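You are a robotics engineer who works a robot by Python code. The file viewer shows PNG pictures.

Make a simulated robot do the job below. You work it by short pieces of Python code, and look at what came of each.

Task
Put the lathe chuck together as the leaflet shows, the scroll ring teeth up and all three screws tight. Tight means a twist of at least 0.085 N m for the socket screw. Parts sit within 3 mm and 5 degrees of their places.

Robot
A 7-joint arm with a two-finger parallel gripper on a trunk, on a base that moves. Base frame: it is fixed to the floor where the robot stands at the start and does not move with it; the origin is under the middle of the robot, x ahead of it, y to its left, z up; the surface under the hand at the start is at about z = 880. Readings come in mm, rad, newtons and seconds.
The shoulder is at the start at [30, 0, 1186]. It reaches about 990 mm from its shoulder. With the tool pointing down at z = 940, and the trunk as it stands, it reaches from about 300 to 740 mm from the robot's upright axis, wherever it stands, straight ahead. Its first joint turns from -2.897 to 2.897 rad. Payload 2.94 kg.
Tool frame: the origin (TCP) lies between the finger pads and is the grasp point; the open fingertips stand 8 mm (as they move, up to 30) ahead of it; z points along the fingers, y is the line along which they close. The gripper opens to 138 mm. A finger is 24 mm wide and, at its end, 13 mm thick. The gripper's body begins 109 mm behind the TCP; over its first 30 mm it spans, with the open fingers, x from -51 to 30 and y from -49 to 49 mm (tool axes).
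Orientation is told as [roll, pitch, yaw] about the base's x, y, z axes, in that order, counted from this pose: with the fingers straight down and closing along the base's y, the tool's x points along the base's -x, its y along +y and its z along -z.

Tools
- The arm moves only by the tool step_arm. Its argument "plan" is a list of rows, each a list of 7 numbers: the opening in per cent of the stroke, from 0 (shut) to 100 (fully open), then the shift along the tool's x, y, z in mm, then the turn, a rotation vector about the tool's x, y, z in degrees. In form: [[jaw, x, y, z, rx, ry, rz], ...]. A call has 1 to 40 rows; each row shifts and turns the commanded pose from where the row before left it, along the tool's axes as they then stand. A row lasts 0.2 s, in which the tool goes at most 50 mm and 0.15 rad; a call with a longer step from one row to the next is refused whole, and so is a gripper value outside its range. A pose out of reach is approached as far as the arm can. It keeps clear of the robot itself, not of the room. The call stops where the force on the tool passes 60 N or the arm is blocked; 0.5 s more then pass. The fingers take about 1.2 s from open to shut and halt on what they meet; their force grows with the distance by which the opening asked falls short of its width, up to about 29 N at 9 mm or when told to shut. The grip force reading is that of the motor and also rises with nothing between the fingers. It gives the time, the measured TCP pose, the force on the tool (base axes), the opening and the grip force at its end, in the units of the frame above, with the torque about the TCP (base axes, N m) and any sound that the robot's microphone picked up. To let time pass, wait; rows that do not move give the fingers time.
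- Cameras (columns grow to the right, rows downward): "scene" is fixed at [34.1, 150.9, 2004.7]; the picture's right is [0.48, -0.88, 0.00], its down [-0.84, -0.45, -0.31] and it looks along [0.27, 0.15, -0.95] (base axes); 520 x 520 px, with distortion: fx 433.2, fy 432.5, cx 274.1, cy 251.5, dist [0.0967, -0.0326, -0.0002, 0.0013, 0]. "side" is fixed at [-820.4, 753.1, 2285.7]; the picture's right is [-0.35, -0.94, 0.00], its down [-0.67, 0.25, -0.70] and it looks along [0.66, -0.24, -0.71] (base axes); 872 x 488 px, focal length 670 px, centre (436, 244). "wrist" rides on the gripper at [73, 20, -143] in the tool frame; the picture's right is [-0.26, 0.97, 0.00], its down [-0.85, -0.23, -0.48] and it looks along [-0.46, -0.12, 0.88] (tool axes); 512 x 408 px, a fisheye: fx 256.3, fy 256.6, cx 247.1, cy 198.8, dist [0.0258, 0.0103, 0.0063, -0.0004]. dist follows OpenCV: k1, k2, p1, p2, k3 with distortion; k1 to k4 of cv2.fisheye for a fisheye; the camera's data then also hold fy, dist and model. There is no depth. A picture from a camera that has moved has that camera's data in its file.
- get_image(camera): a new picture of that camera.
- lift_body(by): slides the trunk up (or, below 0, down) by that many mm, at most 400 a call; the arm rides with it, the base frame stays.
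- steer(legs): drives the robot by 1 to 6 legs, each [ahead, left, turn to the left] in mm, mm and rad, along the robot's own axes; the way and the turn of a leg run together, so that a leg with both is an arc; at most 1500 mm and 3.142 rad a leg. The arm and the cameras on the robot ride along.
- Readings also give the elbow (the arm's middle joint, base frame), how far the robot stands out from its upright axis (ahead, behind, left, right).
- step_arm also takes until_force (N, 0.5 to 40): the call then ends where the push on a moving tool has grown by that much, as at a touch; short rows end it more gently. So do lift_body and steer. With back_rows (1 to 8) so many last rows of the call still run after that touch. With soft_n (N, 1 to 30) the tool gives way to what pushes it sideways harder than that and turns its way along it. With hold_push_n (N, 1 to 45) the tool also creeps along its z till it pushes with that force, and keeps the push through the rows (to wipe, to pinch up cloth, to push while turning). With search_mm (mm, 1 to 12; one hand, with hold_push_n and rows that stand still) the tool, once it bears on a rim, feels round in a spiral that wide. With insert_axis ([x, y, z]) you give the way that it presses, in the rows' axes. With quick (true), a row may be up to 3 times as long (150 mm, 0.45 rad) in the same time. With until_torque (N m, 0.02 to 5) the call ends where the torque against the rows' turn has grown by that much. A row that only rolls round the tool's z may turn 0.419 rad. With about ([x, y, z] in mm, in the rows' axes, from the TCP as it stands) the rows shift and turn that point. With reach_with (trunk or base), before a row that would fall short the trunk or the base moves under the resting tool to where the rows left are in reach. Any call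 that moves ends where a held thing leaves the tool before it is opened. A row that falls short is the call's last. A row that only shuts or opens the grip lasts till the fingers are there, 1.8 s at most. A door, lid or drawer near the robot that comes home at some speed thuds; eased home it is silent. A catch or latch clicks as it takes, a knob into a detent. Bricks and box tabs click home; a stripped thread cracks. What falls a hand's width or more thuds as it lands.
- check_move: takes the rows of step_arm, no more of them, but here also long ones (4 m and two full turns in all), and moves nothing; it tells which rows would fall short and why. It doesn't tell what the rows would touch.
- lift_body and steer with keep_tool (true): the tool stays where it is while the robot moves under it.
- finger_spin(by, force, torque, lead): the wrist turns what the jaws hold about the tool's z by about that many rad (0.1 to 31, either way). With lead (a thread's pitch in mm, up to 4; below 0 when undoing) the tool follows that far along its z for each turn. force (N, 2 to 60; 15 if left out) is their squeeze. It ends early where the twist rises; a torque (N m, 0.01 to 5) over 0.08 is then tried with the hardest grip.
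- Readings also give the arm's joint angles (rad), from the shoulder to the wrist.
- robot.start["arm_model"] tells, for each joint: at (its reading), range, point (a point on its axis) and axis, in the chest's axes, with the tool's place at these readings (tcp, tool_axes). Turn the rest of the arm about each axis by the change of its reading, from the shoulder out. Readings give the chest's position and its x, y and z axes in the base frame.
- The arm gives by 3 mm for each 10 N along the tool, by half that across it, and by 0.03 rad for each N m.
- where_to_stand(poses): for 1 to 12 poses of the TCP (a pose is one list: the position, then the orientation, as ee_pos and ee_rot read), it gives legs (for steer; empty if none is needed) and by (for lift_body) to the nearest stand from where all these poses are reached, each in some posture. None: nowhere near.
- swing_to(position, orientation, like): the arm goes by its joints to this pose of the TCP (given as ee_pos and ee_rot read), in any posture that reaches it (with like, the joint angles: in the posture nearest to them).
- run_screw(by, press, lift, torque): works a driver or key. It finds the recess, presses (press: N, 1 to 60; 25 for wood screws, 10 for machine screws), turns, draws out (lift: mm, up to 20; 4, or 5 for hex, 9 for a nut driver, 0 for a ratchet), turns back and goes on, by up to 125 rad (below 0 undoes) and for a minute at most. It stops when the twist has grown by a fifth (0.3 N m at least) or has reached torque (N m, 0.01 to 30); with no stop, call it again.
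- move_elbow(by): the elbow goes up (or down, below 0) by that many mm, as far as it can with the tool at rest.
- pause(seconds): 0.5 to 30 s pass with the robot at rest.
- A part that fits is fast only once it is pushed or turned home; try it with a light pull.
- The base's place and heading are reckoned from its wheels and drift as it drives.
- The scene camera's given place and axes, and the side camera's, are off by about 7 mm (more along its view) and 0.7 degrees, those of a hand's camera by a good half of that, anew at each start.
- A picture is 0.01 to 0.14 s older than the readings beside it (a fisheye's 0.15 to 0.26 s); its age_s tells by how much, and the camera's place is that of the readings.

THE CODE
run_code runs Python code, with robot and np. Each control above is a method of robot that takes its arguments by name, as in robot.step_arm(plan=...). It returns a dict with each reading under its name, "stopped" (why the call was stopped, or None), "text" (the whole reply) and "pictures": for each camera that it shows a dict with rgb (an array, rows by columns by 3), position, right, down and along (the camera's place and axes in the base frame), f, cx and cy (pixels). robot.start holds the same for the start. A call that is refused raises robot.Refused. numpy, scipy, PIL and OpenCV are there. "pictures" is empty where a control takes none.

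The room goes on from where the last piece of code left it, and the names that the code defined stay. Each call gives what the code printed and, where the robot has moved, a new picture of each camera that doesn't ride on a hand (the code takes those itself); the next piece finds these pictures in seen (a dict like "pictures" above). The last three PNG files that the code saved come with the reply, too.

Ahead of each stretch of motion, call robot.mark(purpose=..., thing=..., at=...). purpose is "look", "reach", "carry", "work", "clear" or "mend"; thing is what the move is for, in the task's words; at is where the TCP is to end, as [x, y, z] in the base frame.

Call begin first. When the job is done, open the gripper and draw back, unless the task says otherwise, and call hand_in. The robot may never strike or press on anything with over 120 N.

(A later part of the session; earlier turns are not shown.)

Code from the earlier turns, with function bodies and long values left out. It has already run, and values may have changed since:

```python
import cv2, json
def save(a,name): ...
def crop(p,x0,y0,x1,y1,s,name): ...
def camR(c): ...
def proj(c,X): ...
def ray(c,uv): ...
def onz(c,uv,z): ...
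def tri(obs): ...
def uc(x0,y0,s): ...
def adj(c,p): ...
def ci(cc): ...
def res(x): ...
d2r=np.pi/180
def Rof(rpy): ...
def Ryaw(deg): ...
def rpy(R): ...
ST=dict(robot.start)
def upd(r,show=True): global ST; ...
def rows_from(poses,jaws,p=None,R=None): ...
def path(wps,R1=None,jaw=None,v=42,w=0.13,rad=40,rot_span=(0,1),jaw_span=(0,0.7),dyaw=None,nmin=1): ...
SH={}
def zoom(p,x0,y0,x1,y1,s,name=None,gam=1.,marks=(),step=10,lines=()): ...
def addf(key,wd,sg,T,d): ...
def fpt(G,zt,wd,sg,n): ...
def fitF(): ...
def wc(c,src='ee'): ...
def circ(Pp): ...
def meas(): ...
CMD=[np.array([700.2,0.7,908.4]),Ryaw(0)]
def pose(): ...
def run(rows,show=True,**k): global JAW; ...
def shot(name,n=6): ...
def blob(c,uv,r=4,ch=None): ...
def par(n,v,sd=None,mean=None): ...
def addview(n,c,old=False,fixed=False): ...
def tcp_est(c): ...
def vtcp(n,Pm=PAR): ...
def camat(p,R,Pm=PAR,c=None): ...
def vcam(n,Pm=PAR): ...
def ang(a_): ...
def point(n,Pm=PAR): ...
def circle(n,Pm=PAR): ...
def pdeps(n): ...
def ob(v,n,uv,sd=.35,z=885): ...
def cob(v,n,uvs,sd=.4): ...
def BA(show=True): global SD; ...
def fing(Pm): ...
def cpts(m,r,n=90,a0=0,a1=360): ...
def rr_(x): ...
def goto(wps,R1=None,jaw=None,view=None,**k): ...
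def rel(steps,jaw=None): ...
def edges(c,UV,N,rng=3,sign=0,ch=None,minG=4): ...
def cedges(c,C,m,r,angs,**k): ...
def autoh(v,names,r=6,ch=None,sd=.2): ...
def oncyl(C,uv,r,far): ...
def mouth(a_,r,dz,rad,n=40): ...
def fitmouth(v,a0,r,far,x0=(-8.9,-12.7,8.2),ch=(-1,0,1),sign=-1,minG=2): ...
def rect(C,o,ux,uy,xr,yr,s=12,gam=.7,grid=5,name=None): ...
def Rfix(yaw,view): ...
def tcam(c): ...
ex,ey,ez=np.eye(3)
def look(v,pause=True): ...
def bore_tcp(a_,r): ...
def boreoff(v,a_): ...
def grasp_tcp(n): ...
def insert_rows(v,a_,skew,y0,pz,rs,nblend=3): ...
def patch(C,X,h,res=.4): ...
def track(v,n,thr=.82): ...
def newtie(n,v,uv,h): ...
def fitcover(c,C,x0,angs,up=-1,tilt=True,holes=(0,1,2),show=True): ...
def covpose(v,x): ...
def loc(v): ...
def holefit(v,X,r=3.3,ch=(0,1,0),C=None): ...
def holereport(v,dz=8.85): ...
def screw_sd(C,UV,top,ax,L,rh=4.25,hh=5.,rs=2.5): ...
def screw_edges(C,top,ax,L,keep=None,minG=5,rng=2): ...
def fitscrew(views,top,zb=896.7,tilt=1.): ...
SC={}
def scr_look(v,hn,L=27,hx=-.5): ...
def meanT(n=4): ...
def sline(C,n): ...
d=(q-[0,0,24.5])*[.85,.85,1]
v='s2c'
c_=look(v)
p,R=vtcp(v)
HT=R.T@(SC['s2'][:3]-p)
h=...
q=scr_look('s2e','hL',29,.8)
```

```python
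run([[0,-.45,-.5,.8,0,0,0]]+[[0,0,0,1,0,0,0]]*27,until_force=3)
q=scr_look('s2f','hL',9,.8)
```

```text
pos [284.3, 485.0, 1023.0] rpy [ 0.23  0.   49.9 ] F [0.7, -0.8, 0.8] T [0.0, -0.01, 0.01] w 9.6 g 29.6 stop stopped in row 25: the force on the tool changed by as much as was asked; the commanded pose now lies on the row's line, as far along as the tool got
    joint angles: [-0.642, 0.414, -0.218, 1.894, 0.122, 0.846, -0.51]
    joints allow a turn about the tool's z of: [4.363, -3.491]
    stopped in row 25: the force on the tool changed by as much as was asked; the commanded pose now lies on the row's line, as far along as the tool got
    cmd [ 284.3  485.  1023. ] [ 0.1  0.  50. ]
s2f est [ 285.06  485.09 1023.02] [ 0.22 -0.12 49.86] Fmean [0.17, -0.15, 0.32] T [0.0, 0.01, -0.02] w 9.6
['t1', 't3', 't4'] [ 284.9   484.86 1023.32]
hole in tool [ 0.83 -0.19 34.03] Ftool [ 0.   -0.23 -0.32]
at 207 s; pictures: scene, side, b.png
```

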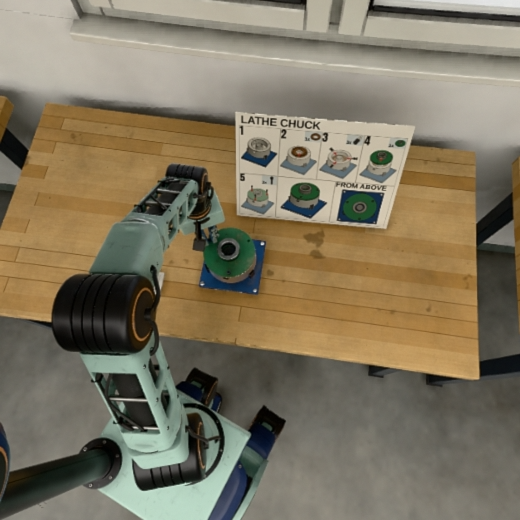

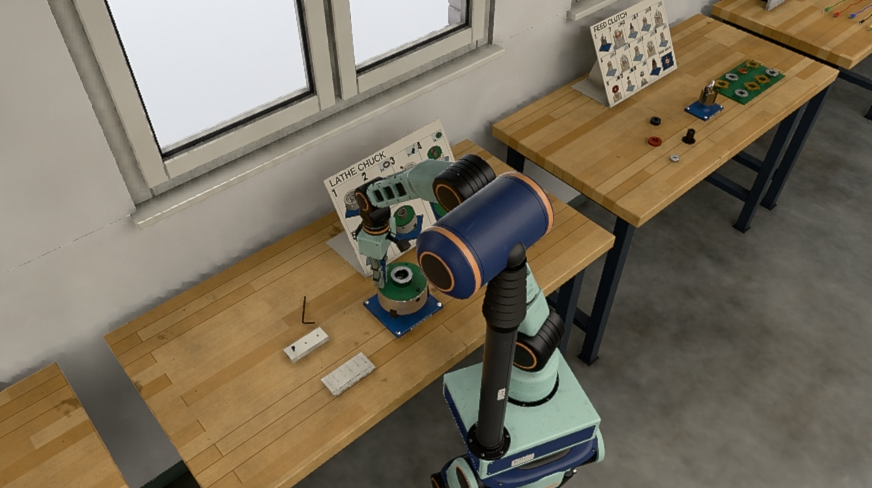

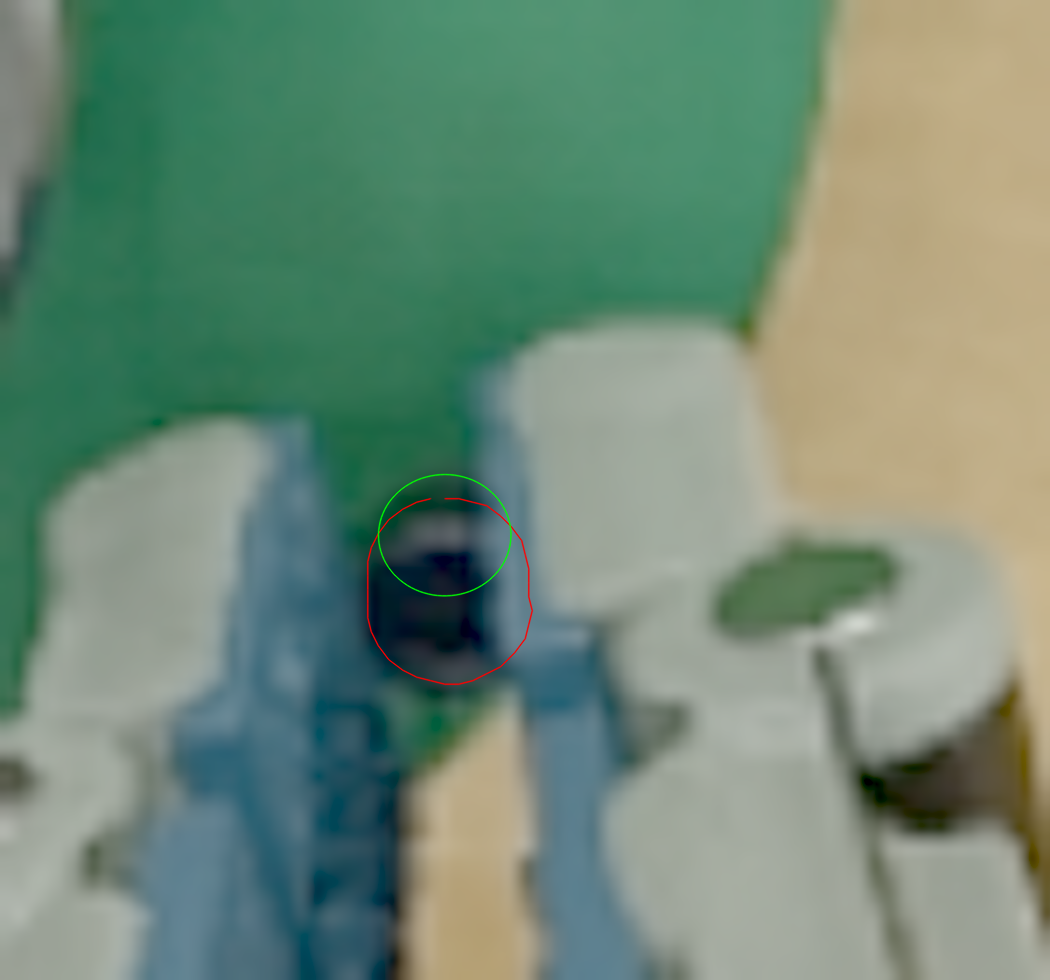

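```python
robot.mark(purpose='work',thing='second screw',at=[float(h[0]),float(h[1]),1020])
r=upd(robot.finger_spin(by=31,force=15,torque=0.16,lead=0.8))
CMD[:]=meas(); JAW=ST['width']/1.38
q=scr_look('s2g','hL',6,0)
def headcheck(v,hn):
    C=vcam(v); ims=[rect(C,point(hn)+[0,0,8.9+dz],ex,-ey,(-9,9),(-9,9),22,gam=.45) for dz in(5,6.5,8)]
    for im in ims: cv2.circle(im,(198,198),int(4.25*22),(255,255,0),1)
    save(np.hstack(ims),'a.png')
headcheck('s2g','hL')
```

```text
pos [283.8, 484.2, 1019.6] rpy [  0.11   0.23 -58.38] F [0.8, 0.5, -0.5] T [0.02, 0.0, 0.03] w 16.2 g 0.1 stop the twist at the wrist rose to the torque asked for
    mean force: [-0.01, 0.25, -0.22]
    joint angles: [-0.88, 0.459, -0.515, 1.901, 0.298, 0.853, 1.232]
    fingers rolled: 25.377
    strokes: 11
    stopped: the twist at the wrist rose to the torque asked for
s2g est [ 284.    483.84 1019.39] [  0.2    0.2  -58.43] Fmean [-0.07, -0.2, 0.24] T [-0.02, 0.0, -0.03] w 16.2
['t0', 't1', 't3', 't5', 't6'] [ 284.45  483.99 1019.11]
hole in tool [ 0.1  -0.03 29.81] Ftool [-0.13 -0.16 -0.24]
at 267 s; pictures: scene, side, b.png, a.png
```

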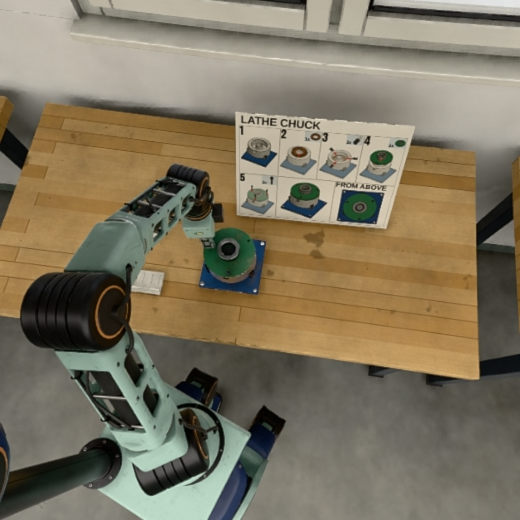

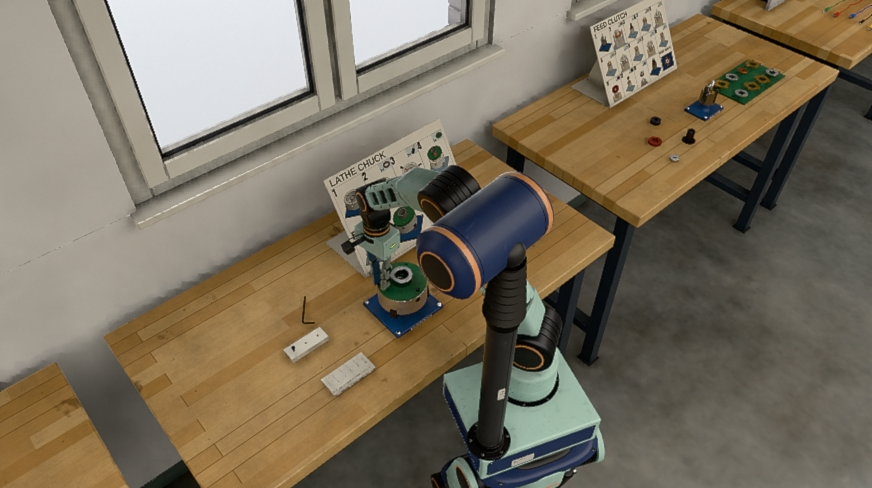

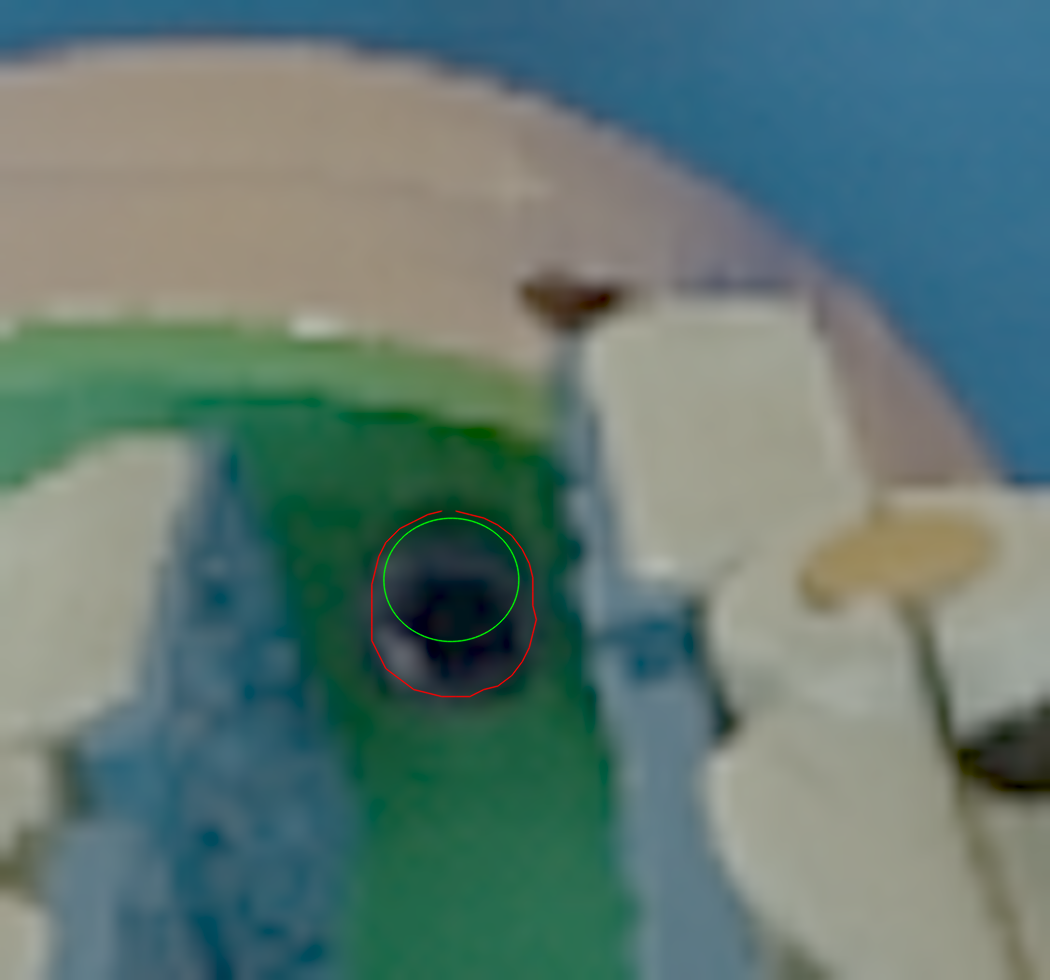

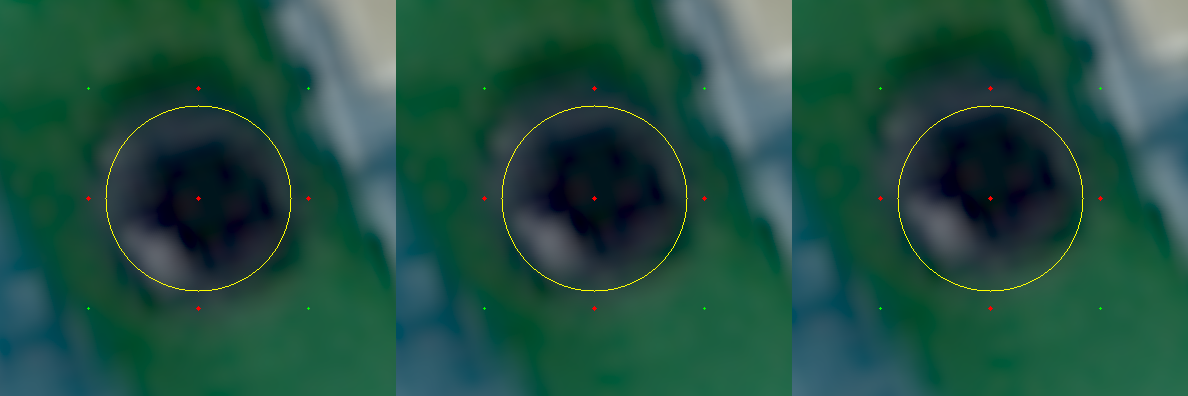

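```python
CMD[0]=vtcp('s2g')[0]; p=CMD[0]; tp=SC['s3'][:3]+[0,0,24.0]
robot.mark(purpose='reach',thing='third screw',at=list(map(float,tp)))
run(path([p+[0,0,50],tp+[0,0,110],tp+[0,0,9]],Ryaw(-5),15,rad=50,rot_span=(.12,.85),jaw_span=(.15,1),v=36,w=.145))
v='s3a'; c_=look(v); loc(v); C=vcam(v); p,R=vtcp(v); print(R.T@(SC['s3'][:3]-p))
zoom(c_,0,0,512,408,2.5,'a.png',.8,marks=[proj(C,[point(n) for n in('bNL','rk0','rk1','rk2','rk3','lbl','keyL','keyS')])])
zoom(c_,215,150,290,210,14,'b.png',.6,lines=[sline(C,'s3')]);
```

```text
pos [230.7, 735.3, 945.7] rpy [-0.17 -0.06 -4.64] F [-0.5, -0.1, 0.5] T [-0.02, -0.01, -0.02] w 19.9 g 0.0 stop None
    joint angles: [-1.047, 0.819, -0.211, 1.44, 0.194, 0.904, 0.864]
    joints allow a turn about the tool's z of: [2.618, -4.538]
    cmd [230.96 735.56 944.27] [ 0.  0. -5.]
s3a est [229.88 735.53 945.17] [-0.08 -0.08 -4.73] Fmean [0.2, -0.44, -0.04] T [0.04, 0.01, -0.02] w 19.9
['t0', 't1'] [230.09 735.66 945.12]
[-0.83  0.02 33.86]
at 270 s; pictures: scene, side, a.png, b.png
```

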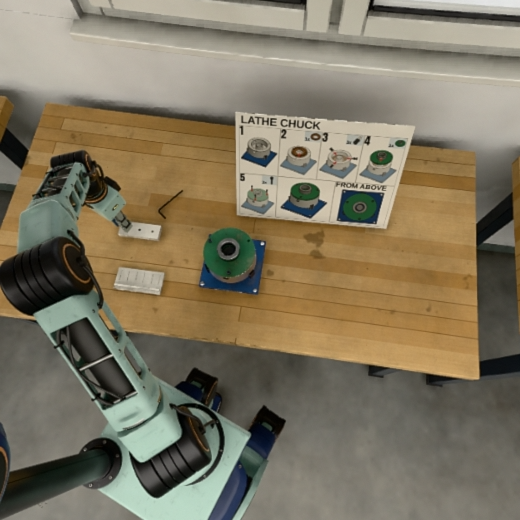

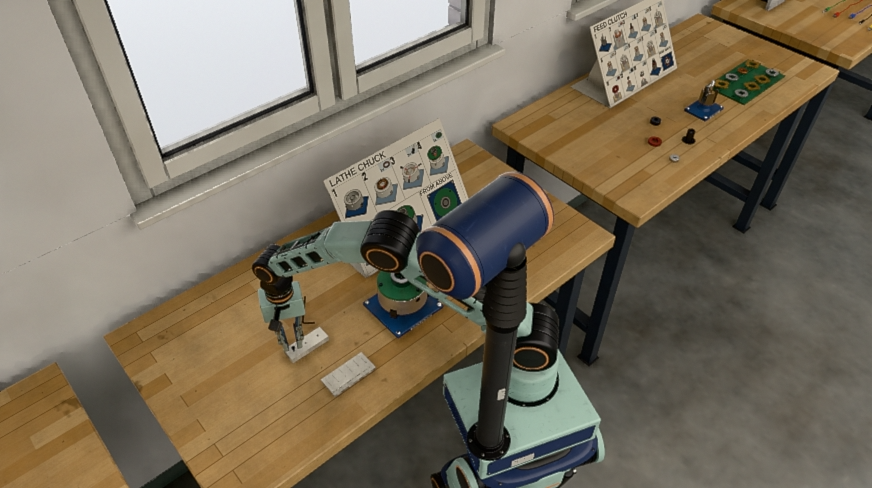

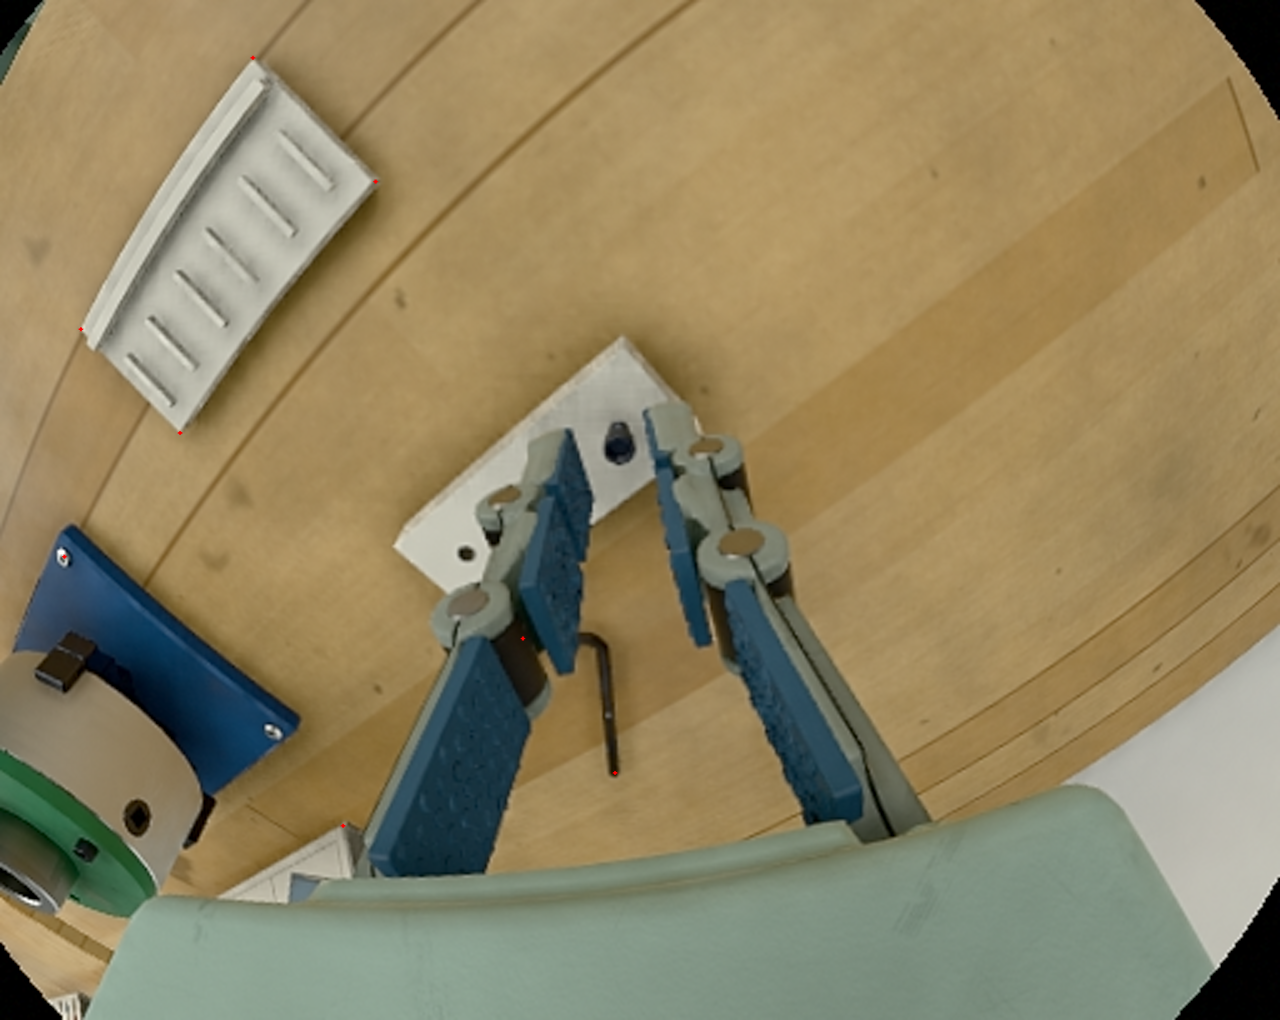

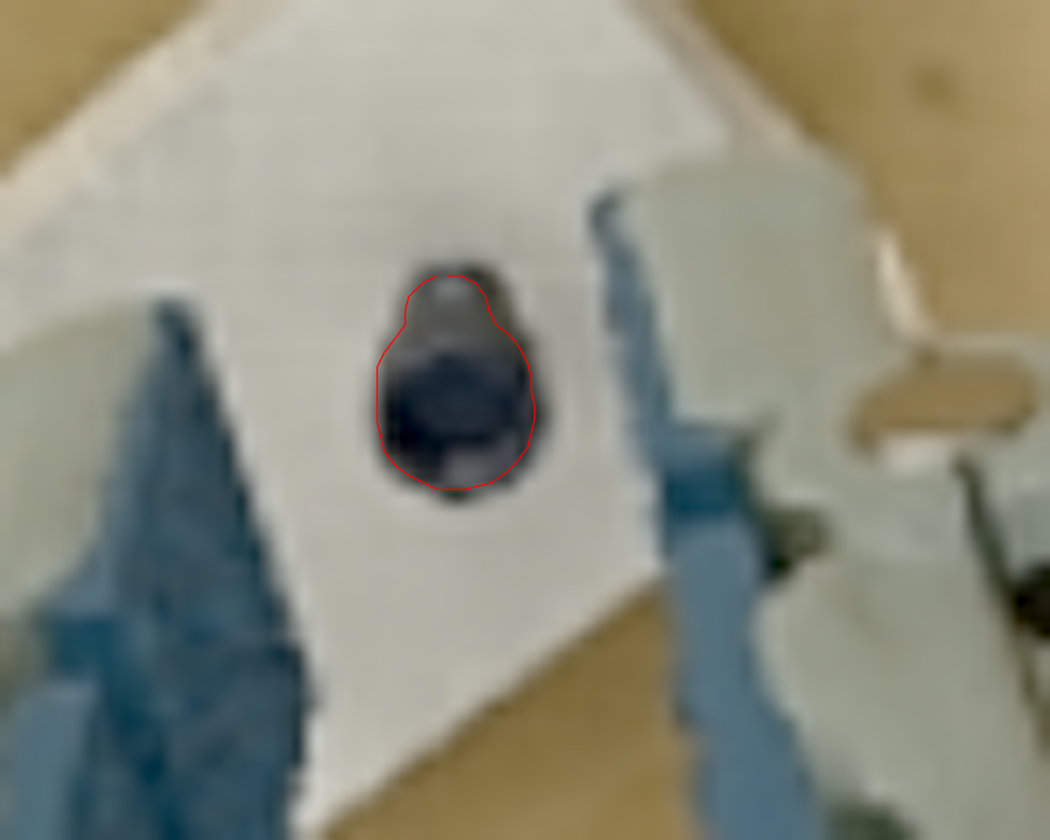

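```python
SC['s3'][2]=910.9
d=np.array([-.3,0,9.8]); run([[15,*map(float,d*k),0,0,0] for k in(.35,.4,.25)])
v='s3b'; c_=look(v); loc(v); C=vcam(v); p,R=vtcp(v); HT=R.T@(SC['s3'][:3]-p); print('head top in tool',HT)
if np.hypot(*HT[:2])<1.0 and abs(HT[2]-24.3)<.8:
    run([[0,0,0,0,0,0,0]]); v='s3c'; c_=look(v); loc(v); p,R=vtcp(v); HT=R.T@(SC['s3'][:3]-p); print('head top in tool',HT)
zoom(c_,215,150,290,210,14,'b.png',.55,lines=[screw_edges(tcam(c_),np.array([0,0,HT[2]]),ez,14)[1]]);
zoom(SH['s3a'],0,295,90,375,11,'a.png',.6);
```

```text
pos [231.3, 736.1, 934.7] rpy [-0.17 -0.06 -4.64] F [0.7, 0.7, 0.7] T [-0.02, 0.01, 0.01] w 20.4 g 0.0 stop None
    joint angles: [-1.044, 0.838, -0.208, 1.44, 0.197, 0.887, 0.862]
    joints allow a turn about the tool's z of: [2.618, -4.538]
    cmd [231.26 735.53 934.47] [ 0.  0. -5.]
s3b est [231.07 735.92 934.6 ] [-0.07 -0.07 -4.7 ] Fmean [-0.31, -0.3, 0.07] T [0.0, 0.01, 0.0] w 20.0
['t0', 't1'] [230.94 735.91 934.48]
head top in tool [-0.02 -0.33 23.58]
pos [231.2, 735.9, 935.0] rpy [-0.17 -0.06 -4.64] F [0.5, 0.2, 0.3] T [0.03, -0.02, 0.02] w 10.0 g 29.0 stop None
    mean force: [-0.17, 0.23, -0.02]
    joint angles: [-1.044, 0.836, -0.208, 1.44, 0.197, 0.887, 0.862]
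    joints allow a turn about the tool's z of: [2.618, -4.538]
    cmd [231.26 735.53 934.47] [ 0.  0. -5.]
s3c est [231.06 735.96 934.6 ] [-0.08 -0.07 -4.7 ] Fmean [0.3, -0.21, -0.2] T [0.02, -0.01, 0.0] w 10.0
['t0', 't1'] [230.95 735.93 934.51]
head top in tool [-0.01 -0.34 23.62]
at 273 s; pictures: scene, side, b.png, a.png
```

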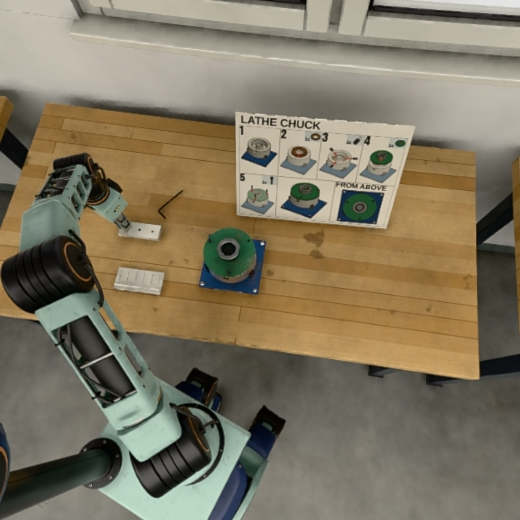

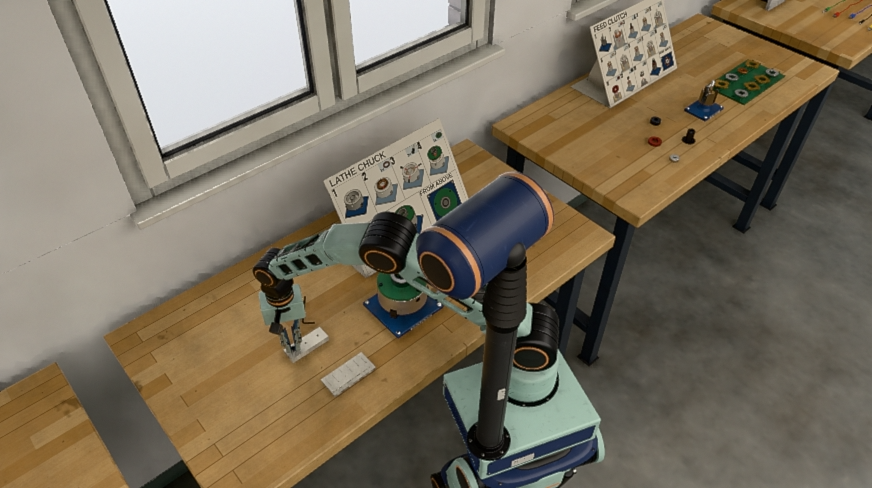

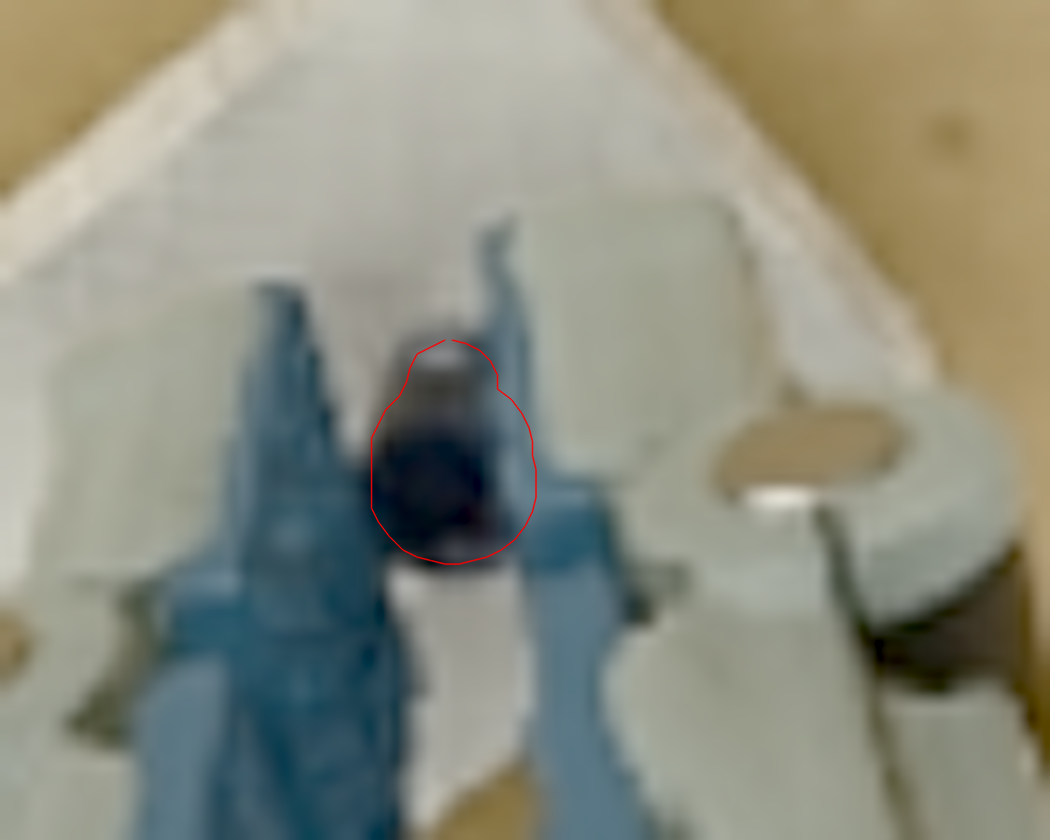

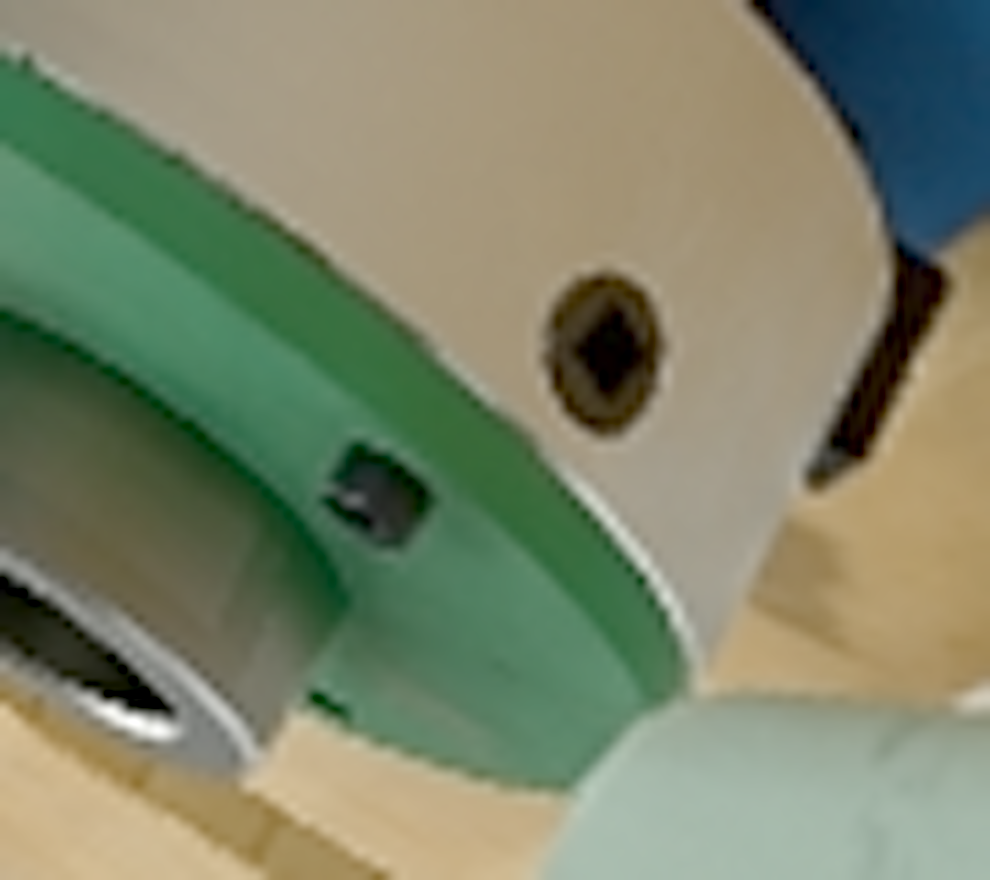

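```python
p=CMD[0]; h=point('hR')
robot.mark(purpose='carry',thing='third screw',at=[float(h[0]),float(h[1]),1023])
tp=np.array([h[0],h[1],1050])
run(path([[p[0],p[1],1070],tp+[0,0,32],tp],Rof(np.array([0,0,40])*d2r),0,rad=50,v=34,rot_span=(.15,.9),w=.145))
q=scr_look('s3d','hR',29,0)
```

```text
pos [332.9, 401.3, 1049.7] rpy [-0.34  0.23 40.16] F [-0.6, 0.9, -0.4] T [-0.02, -0.01, 0.02] w 10.0 g 28.6 stop None
    joint angles: [-0.429, 0.408, -0.204, 1.813, 0.093, 0.932, -0.515]
    joints allow a turn about the tool's z of: [4.363, -3.491]
    cmd [ 332.    399.54 1050.  ] [ 0.  0. 40.]
s3d est [ 332.76  401.35 1050.27] [-0.23  0.13 40.17] Fmean [-0.02, -0.53, 0.37] T [0.02, -0.03, -0.02] w 10.0
['t0', 't3', 't4', 't5'] [ 332.59  401.6  1050.36]
hole in tool [ 1.65 -1.02 61.06] Ftool [ 0.36 -0.39 -0.37]
at 277 s; pictures: scene, side, b.png
```

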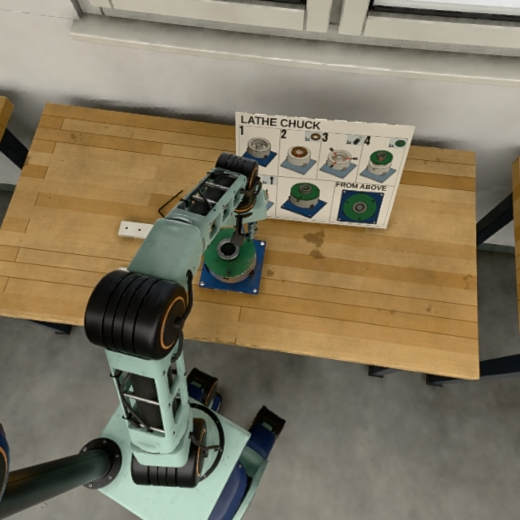

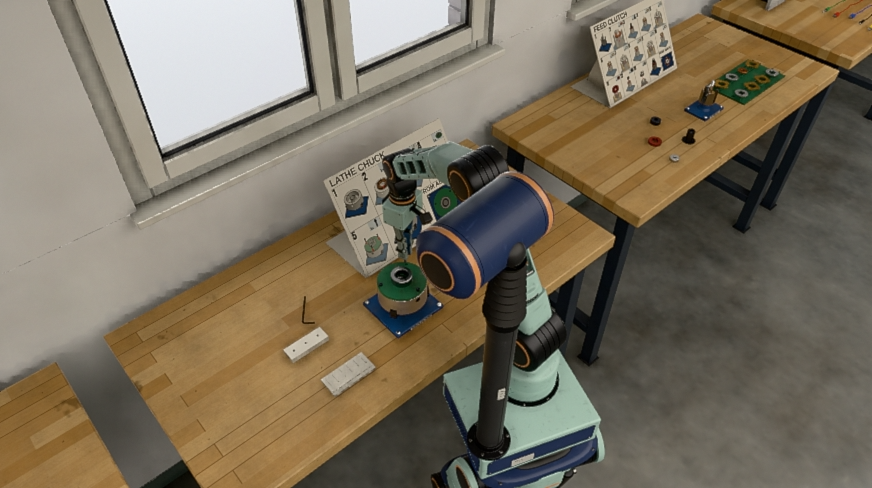

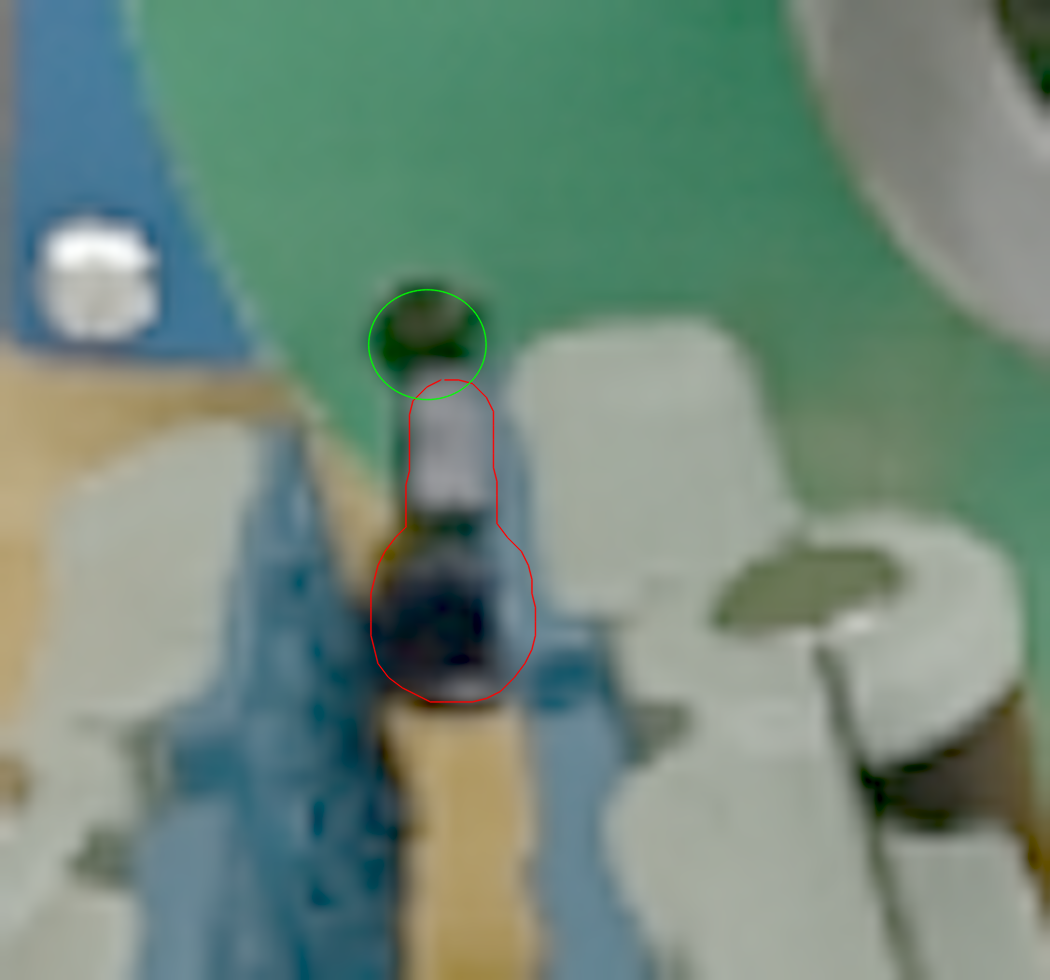

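```python
run([[0,.58,-.35,3,0,0,0]]*2)
q=scr_look('s3e','hR',29,.1)
```

```text
pos [331.2, 399.2, 1044.0] rpy [-0.23  0.17 40.16] F [0.2, -0.6, -0.4] T [-0.02, -0.02, -0.01] w 10.0 g 29.2 stop None
    joint angles: [-0.424, 0.414, -0.202, 1.824, 0.096, 0.915, -0.52]
    joints allow a turn about the tool's z of: [4.363, -3.491]
    cmd [ 331.56  398.25 1044.  ] [ 0.  0. 40.]
s3e est [ 331.08  398.96 1044.29] [-0.28  0.16 40.16] Fmean [0.36, 0.64, -0.43] T [-0.02, 0.01, 0.01] w 10.0
['t0', 't3', 't4', 't5'] [ 331.43  399.46 1044.43]
hole in tool [-0.56 -0.11 55.13] Ftool [-0.69  0.26  0.43]
at 279 s; pictures: scene, side, b.png
```

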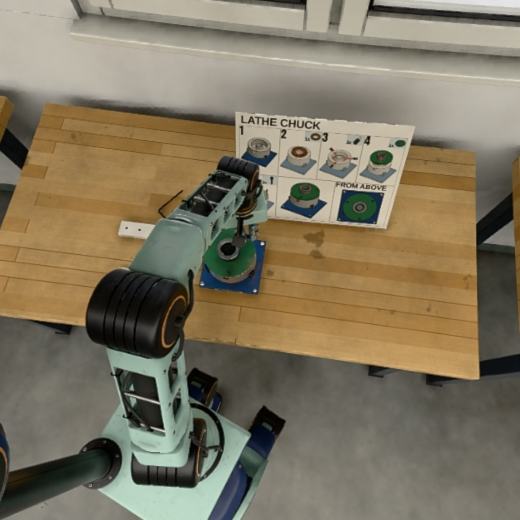

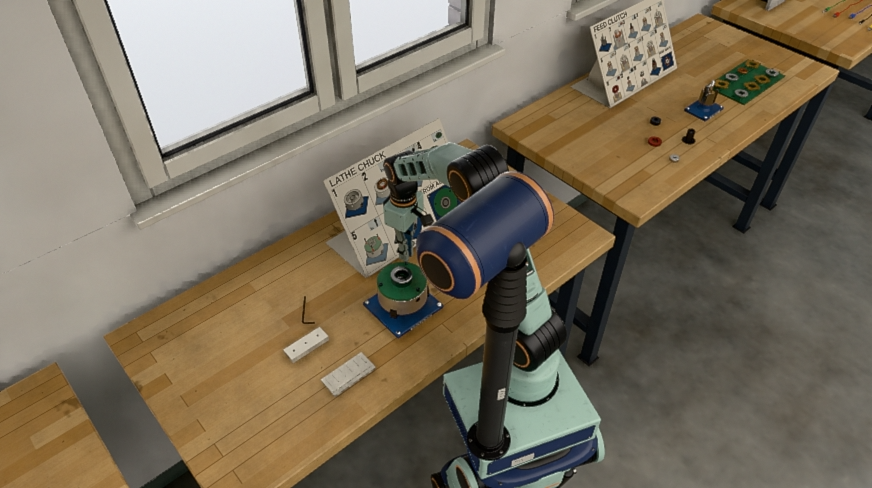

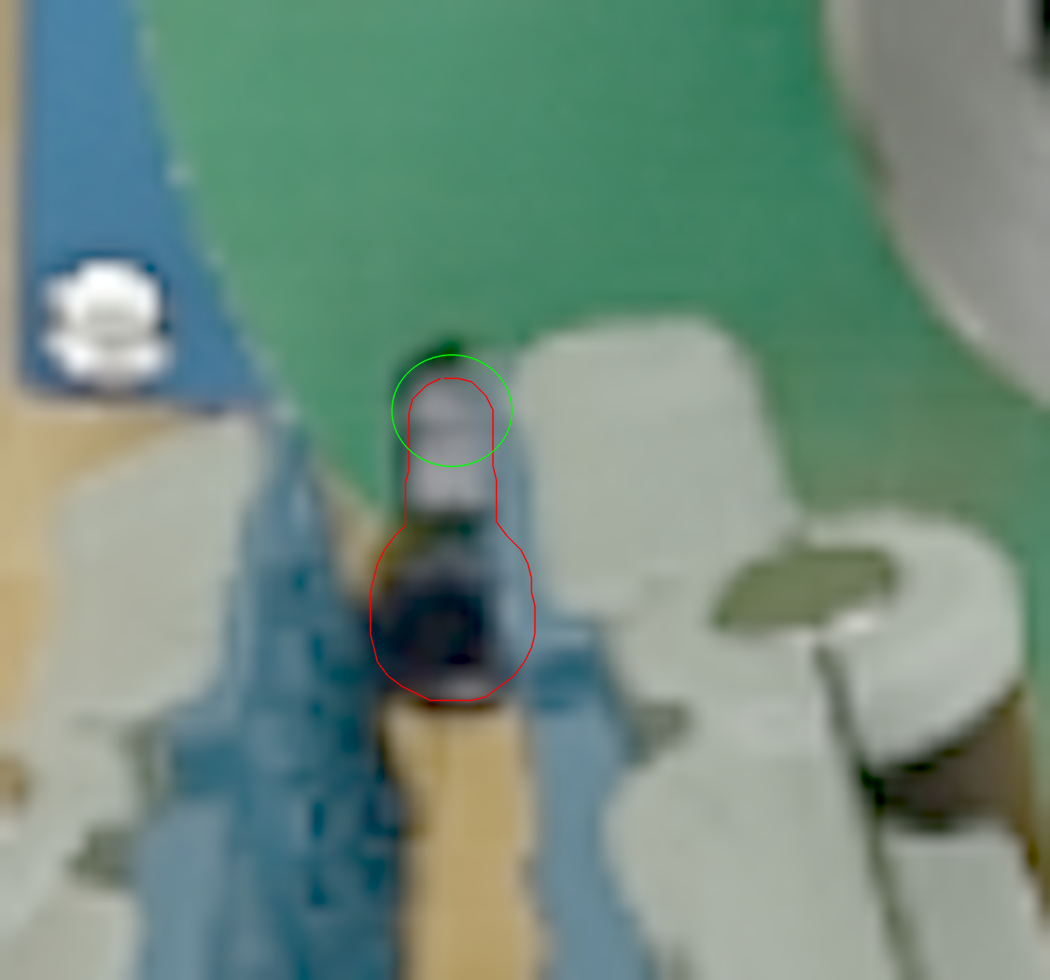

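```python
run([[0,-.4,0,.8,0,0,0]]+[[0,0,0,1,0,0,0]]*26,until_force=3)
q=scr_look('s3f','hR',9,.1)
```

```text
pos [333.0, 399.8, 1022.3] rpy [-0.23  0.17 40.16] F [0.1, 0.0, 0.2] T [0.01, -0.01, 0.01] w 10.0 g 29.3 stop stopped in row 24: the force on the tool changed by as much as was asked; the commanded pose now lies on the row's line, as far along as the tool got
    joint angles: [-0.415, 0.447, -0.194, 1.843, 0.105, 0.862, -0.527]
    joints allow a turn about the tool's z of: [4.363, -3.491]
    stopped in row 24: the force on the tool changed by as much as was asked; the commanded pose now lies on the row's line, as far along as the tool got
    cmd [ 333.   399.8 1022.3] [ 0.  0. 40.]
s3f est [ 332.35  399.94 1022.27] [-0.19  0.17 40.1 ] Fmean [0.15, -0.5, 0.08] T [-0.01, -0.02, 0.0] w 10.0
['t0', 't3', 't4', 't5'] [ 332.07  399.79 1022.42]
hole in tool [ 0.11 -0.06 33.12] Ftool [ 0.21 -0.48 -0.08]
at 284 s; pictures: scene, side, b.png
```

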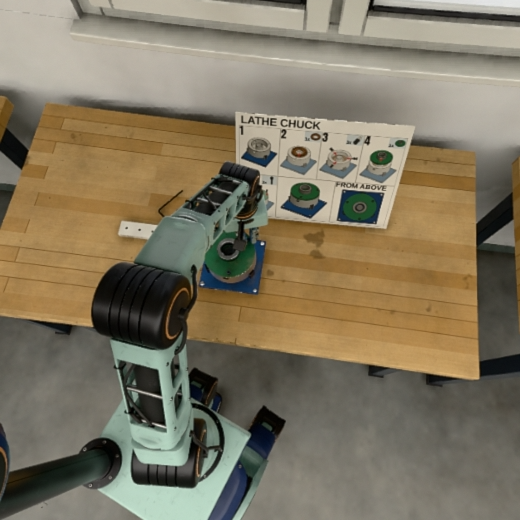

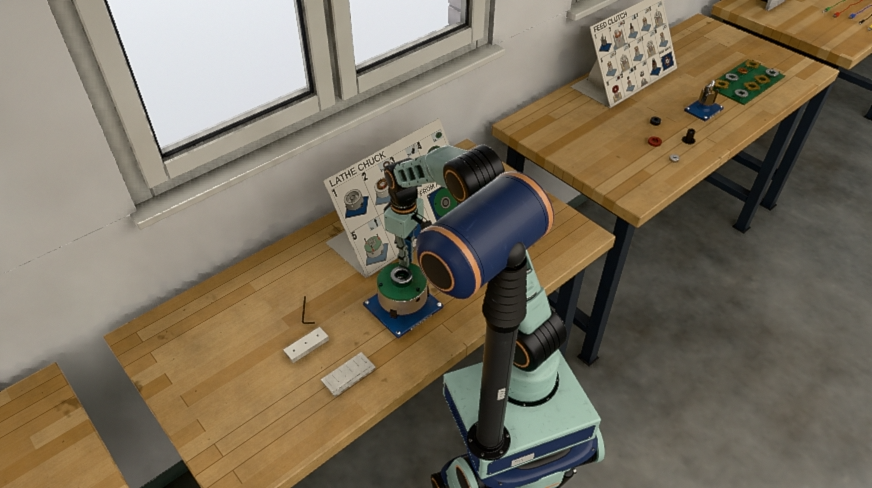

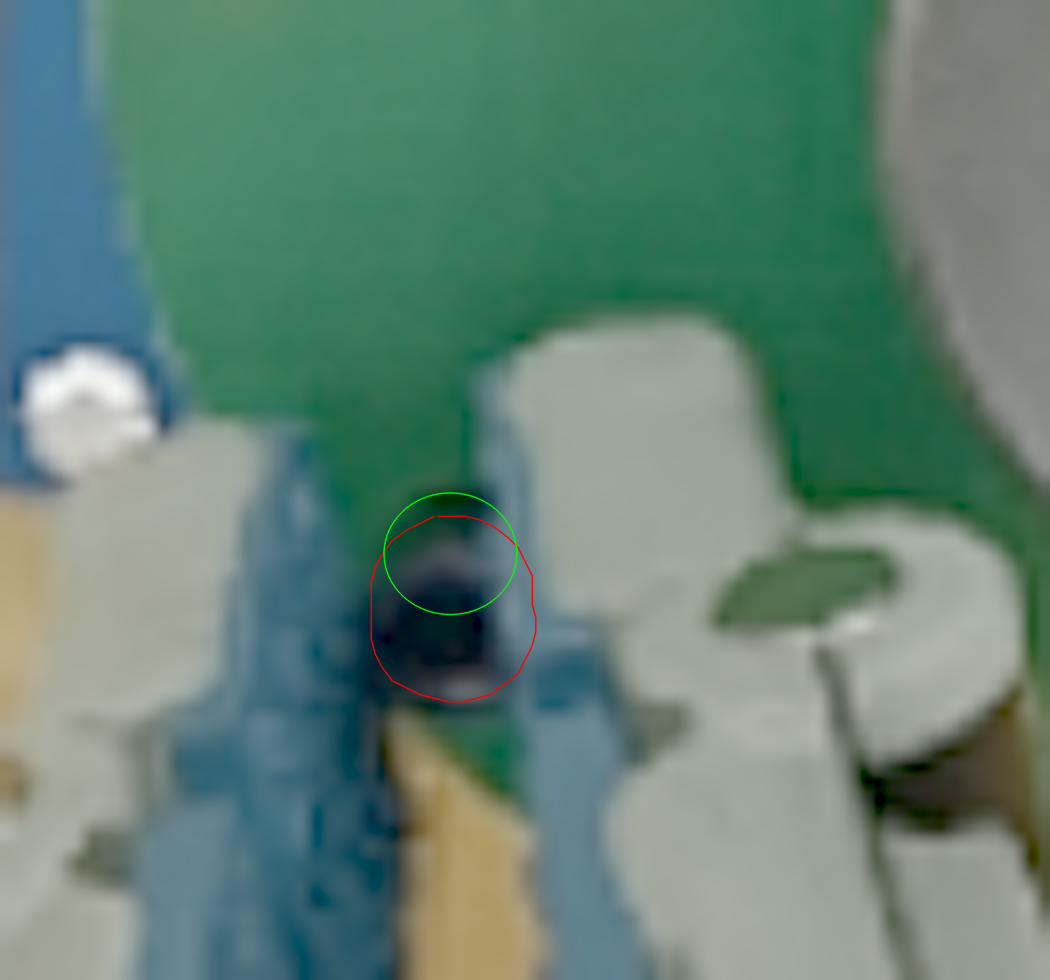

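```python
robot.mark(purpose='work',thing='third screw',at=[float(h[0]),float(h[1]),1020])
r=upd(robot.finger_spin(by=31,force=15,torque=0.16,lead=0.7))
CMD[:]=meas(); JAW=ST['width']/1.38
q=scr_look('s3g','hR',6,0); headcheck('s3g','hR')
```

```text
pos [332.3, 400.2, 1018.2] rpy [ -0.29   0.06 -29.45] F [-0.5, 0.4, 0.5] T [-0.01, 0.01, 0.0] w 16.8 g 0.1 stop it turns too hard, or the strokes slip, at about 0.11 N m
    mean force: [0.0, 0.21, 0.35]
    joint angles: [-0.49, 0.468, -0.288, 1.841, 0.166, 0.862, 0.637]
    fingers rolled: 25.15
    strokes: 11
    stopped: it turns too hard, or the strokes slip, at about 0.11 N m
s3g est [ 331.62  399.76 1017.4 ] [ -0.27   0.07 -29.46] Fmean [0.34, -0.17, 0.0] T [-0.01, 0.03, -0.01] w 16.8
['t0', 't5', 't6'] [ 332.07  399.53 1017.74]
hole in tool [ 0.03  0.1  28.45] Ftool [-0.38  0.02 -0.  ]
at 344 s; pictures: scene, side, b.png, a.png
```

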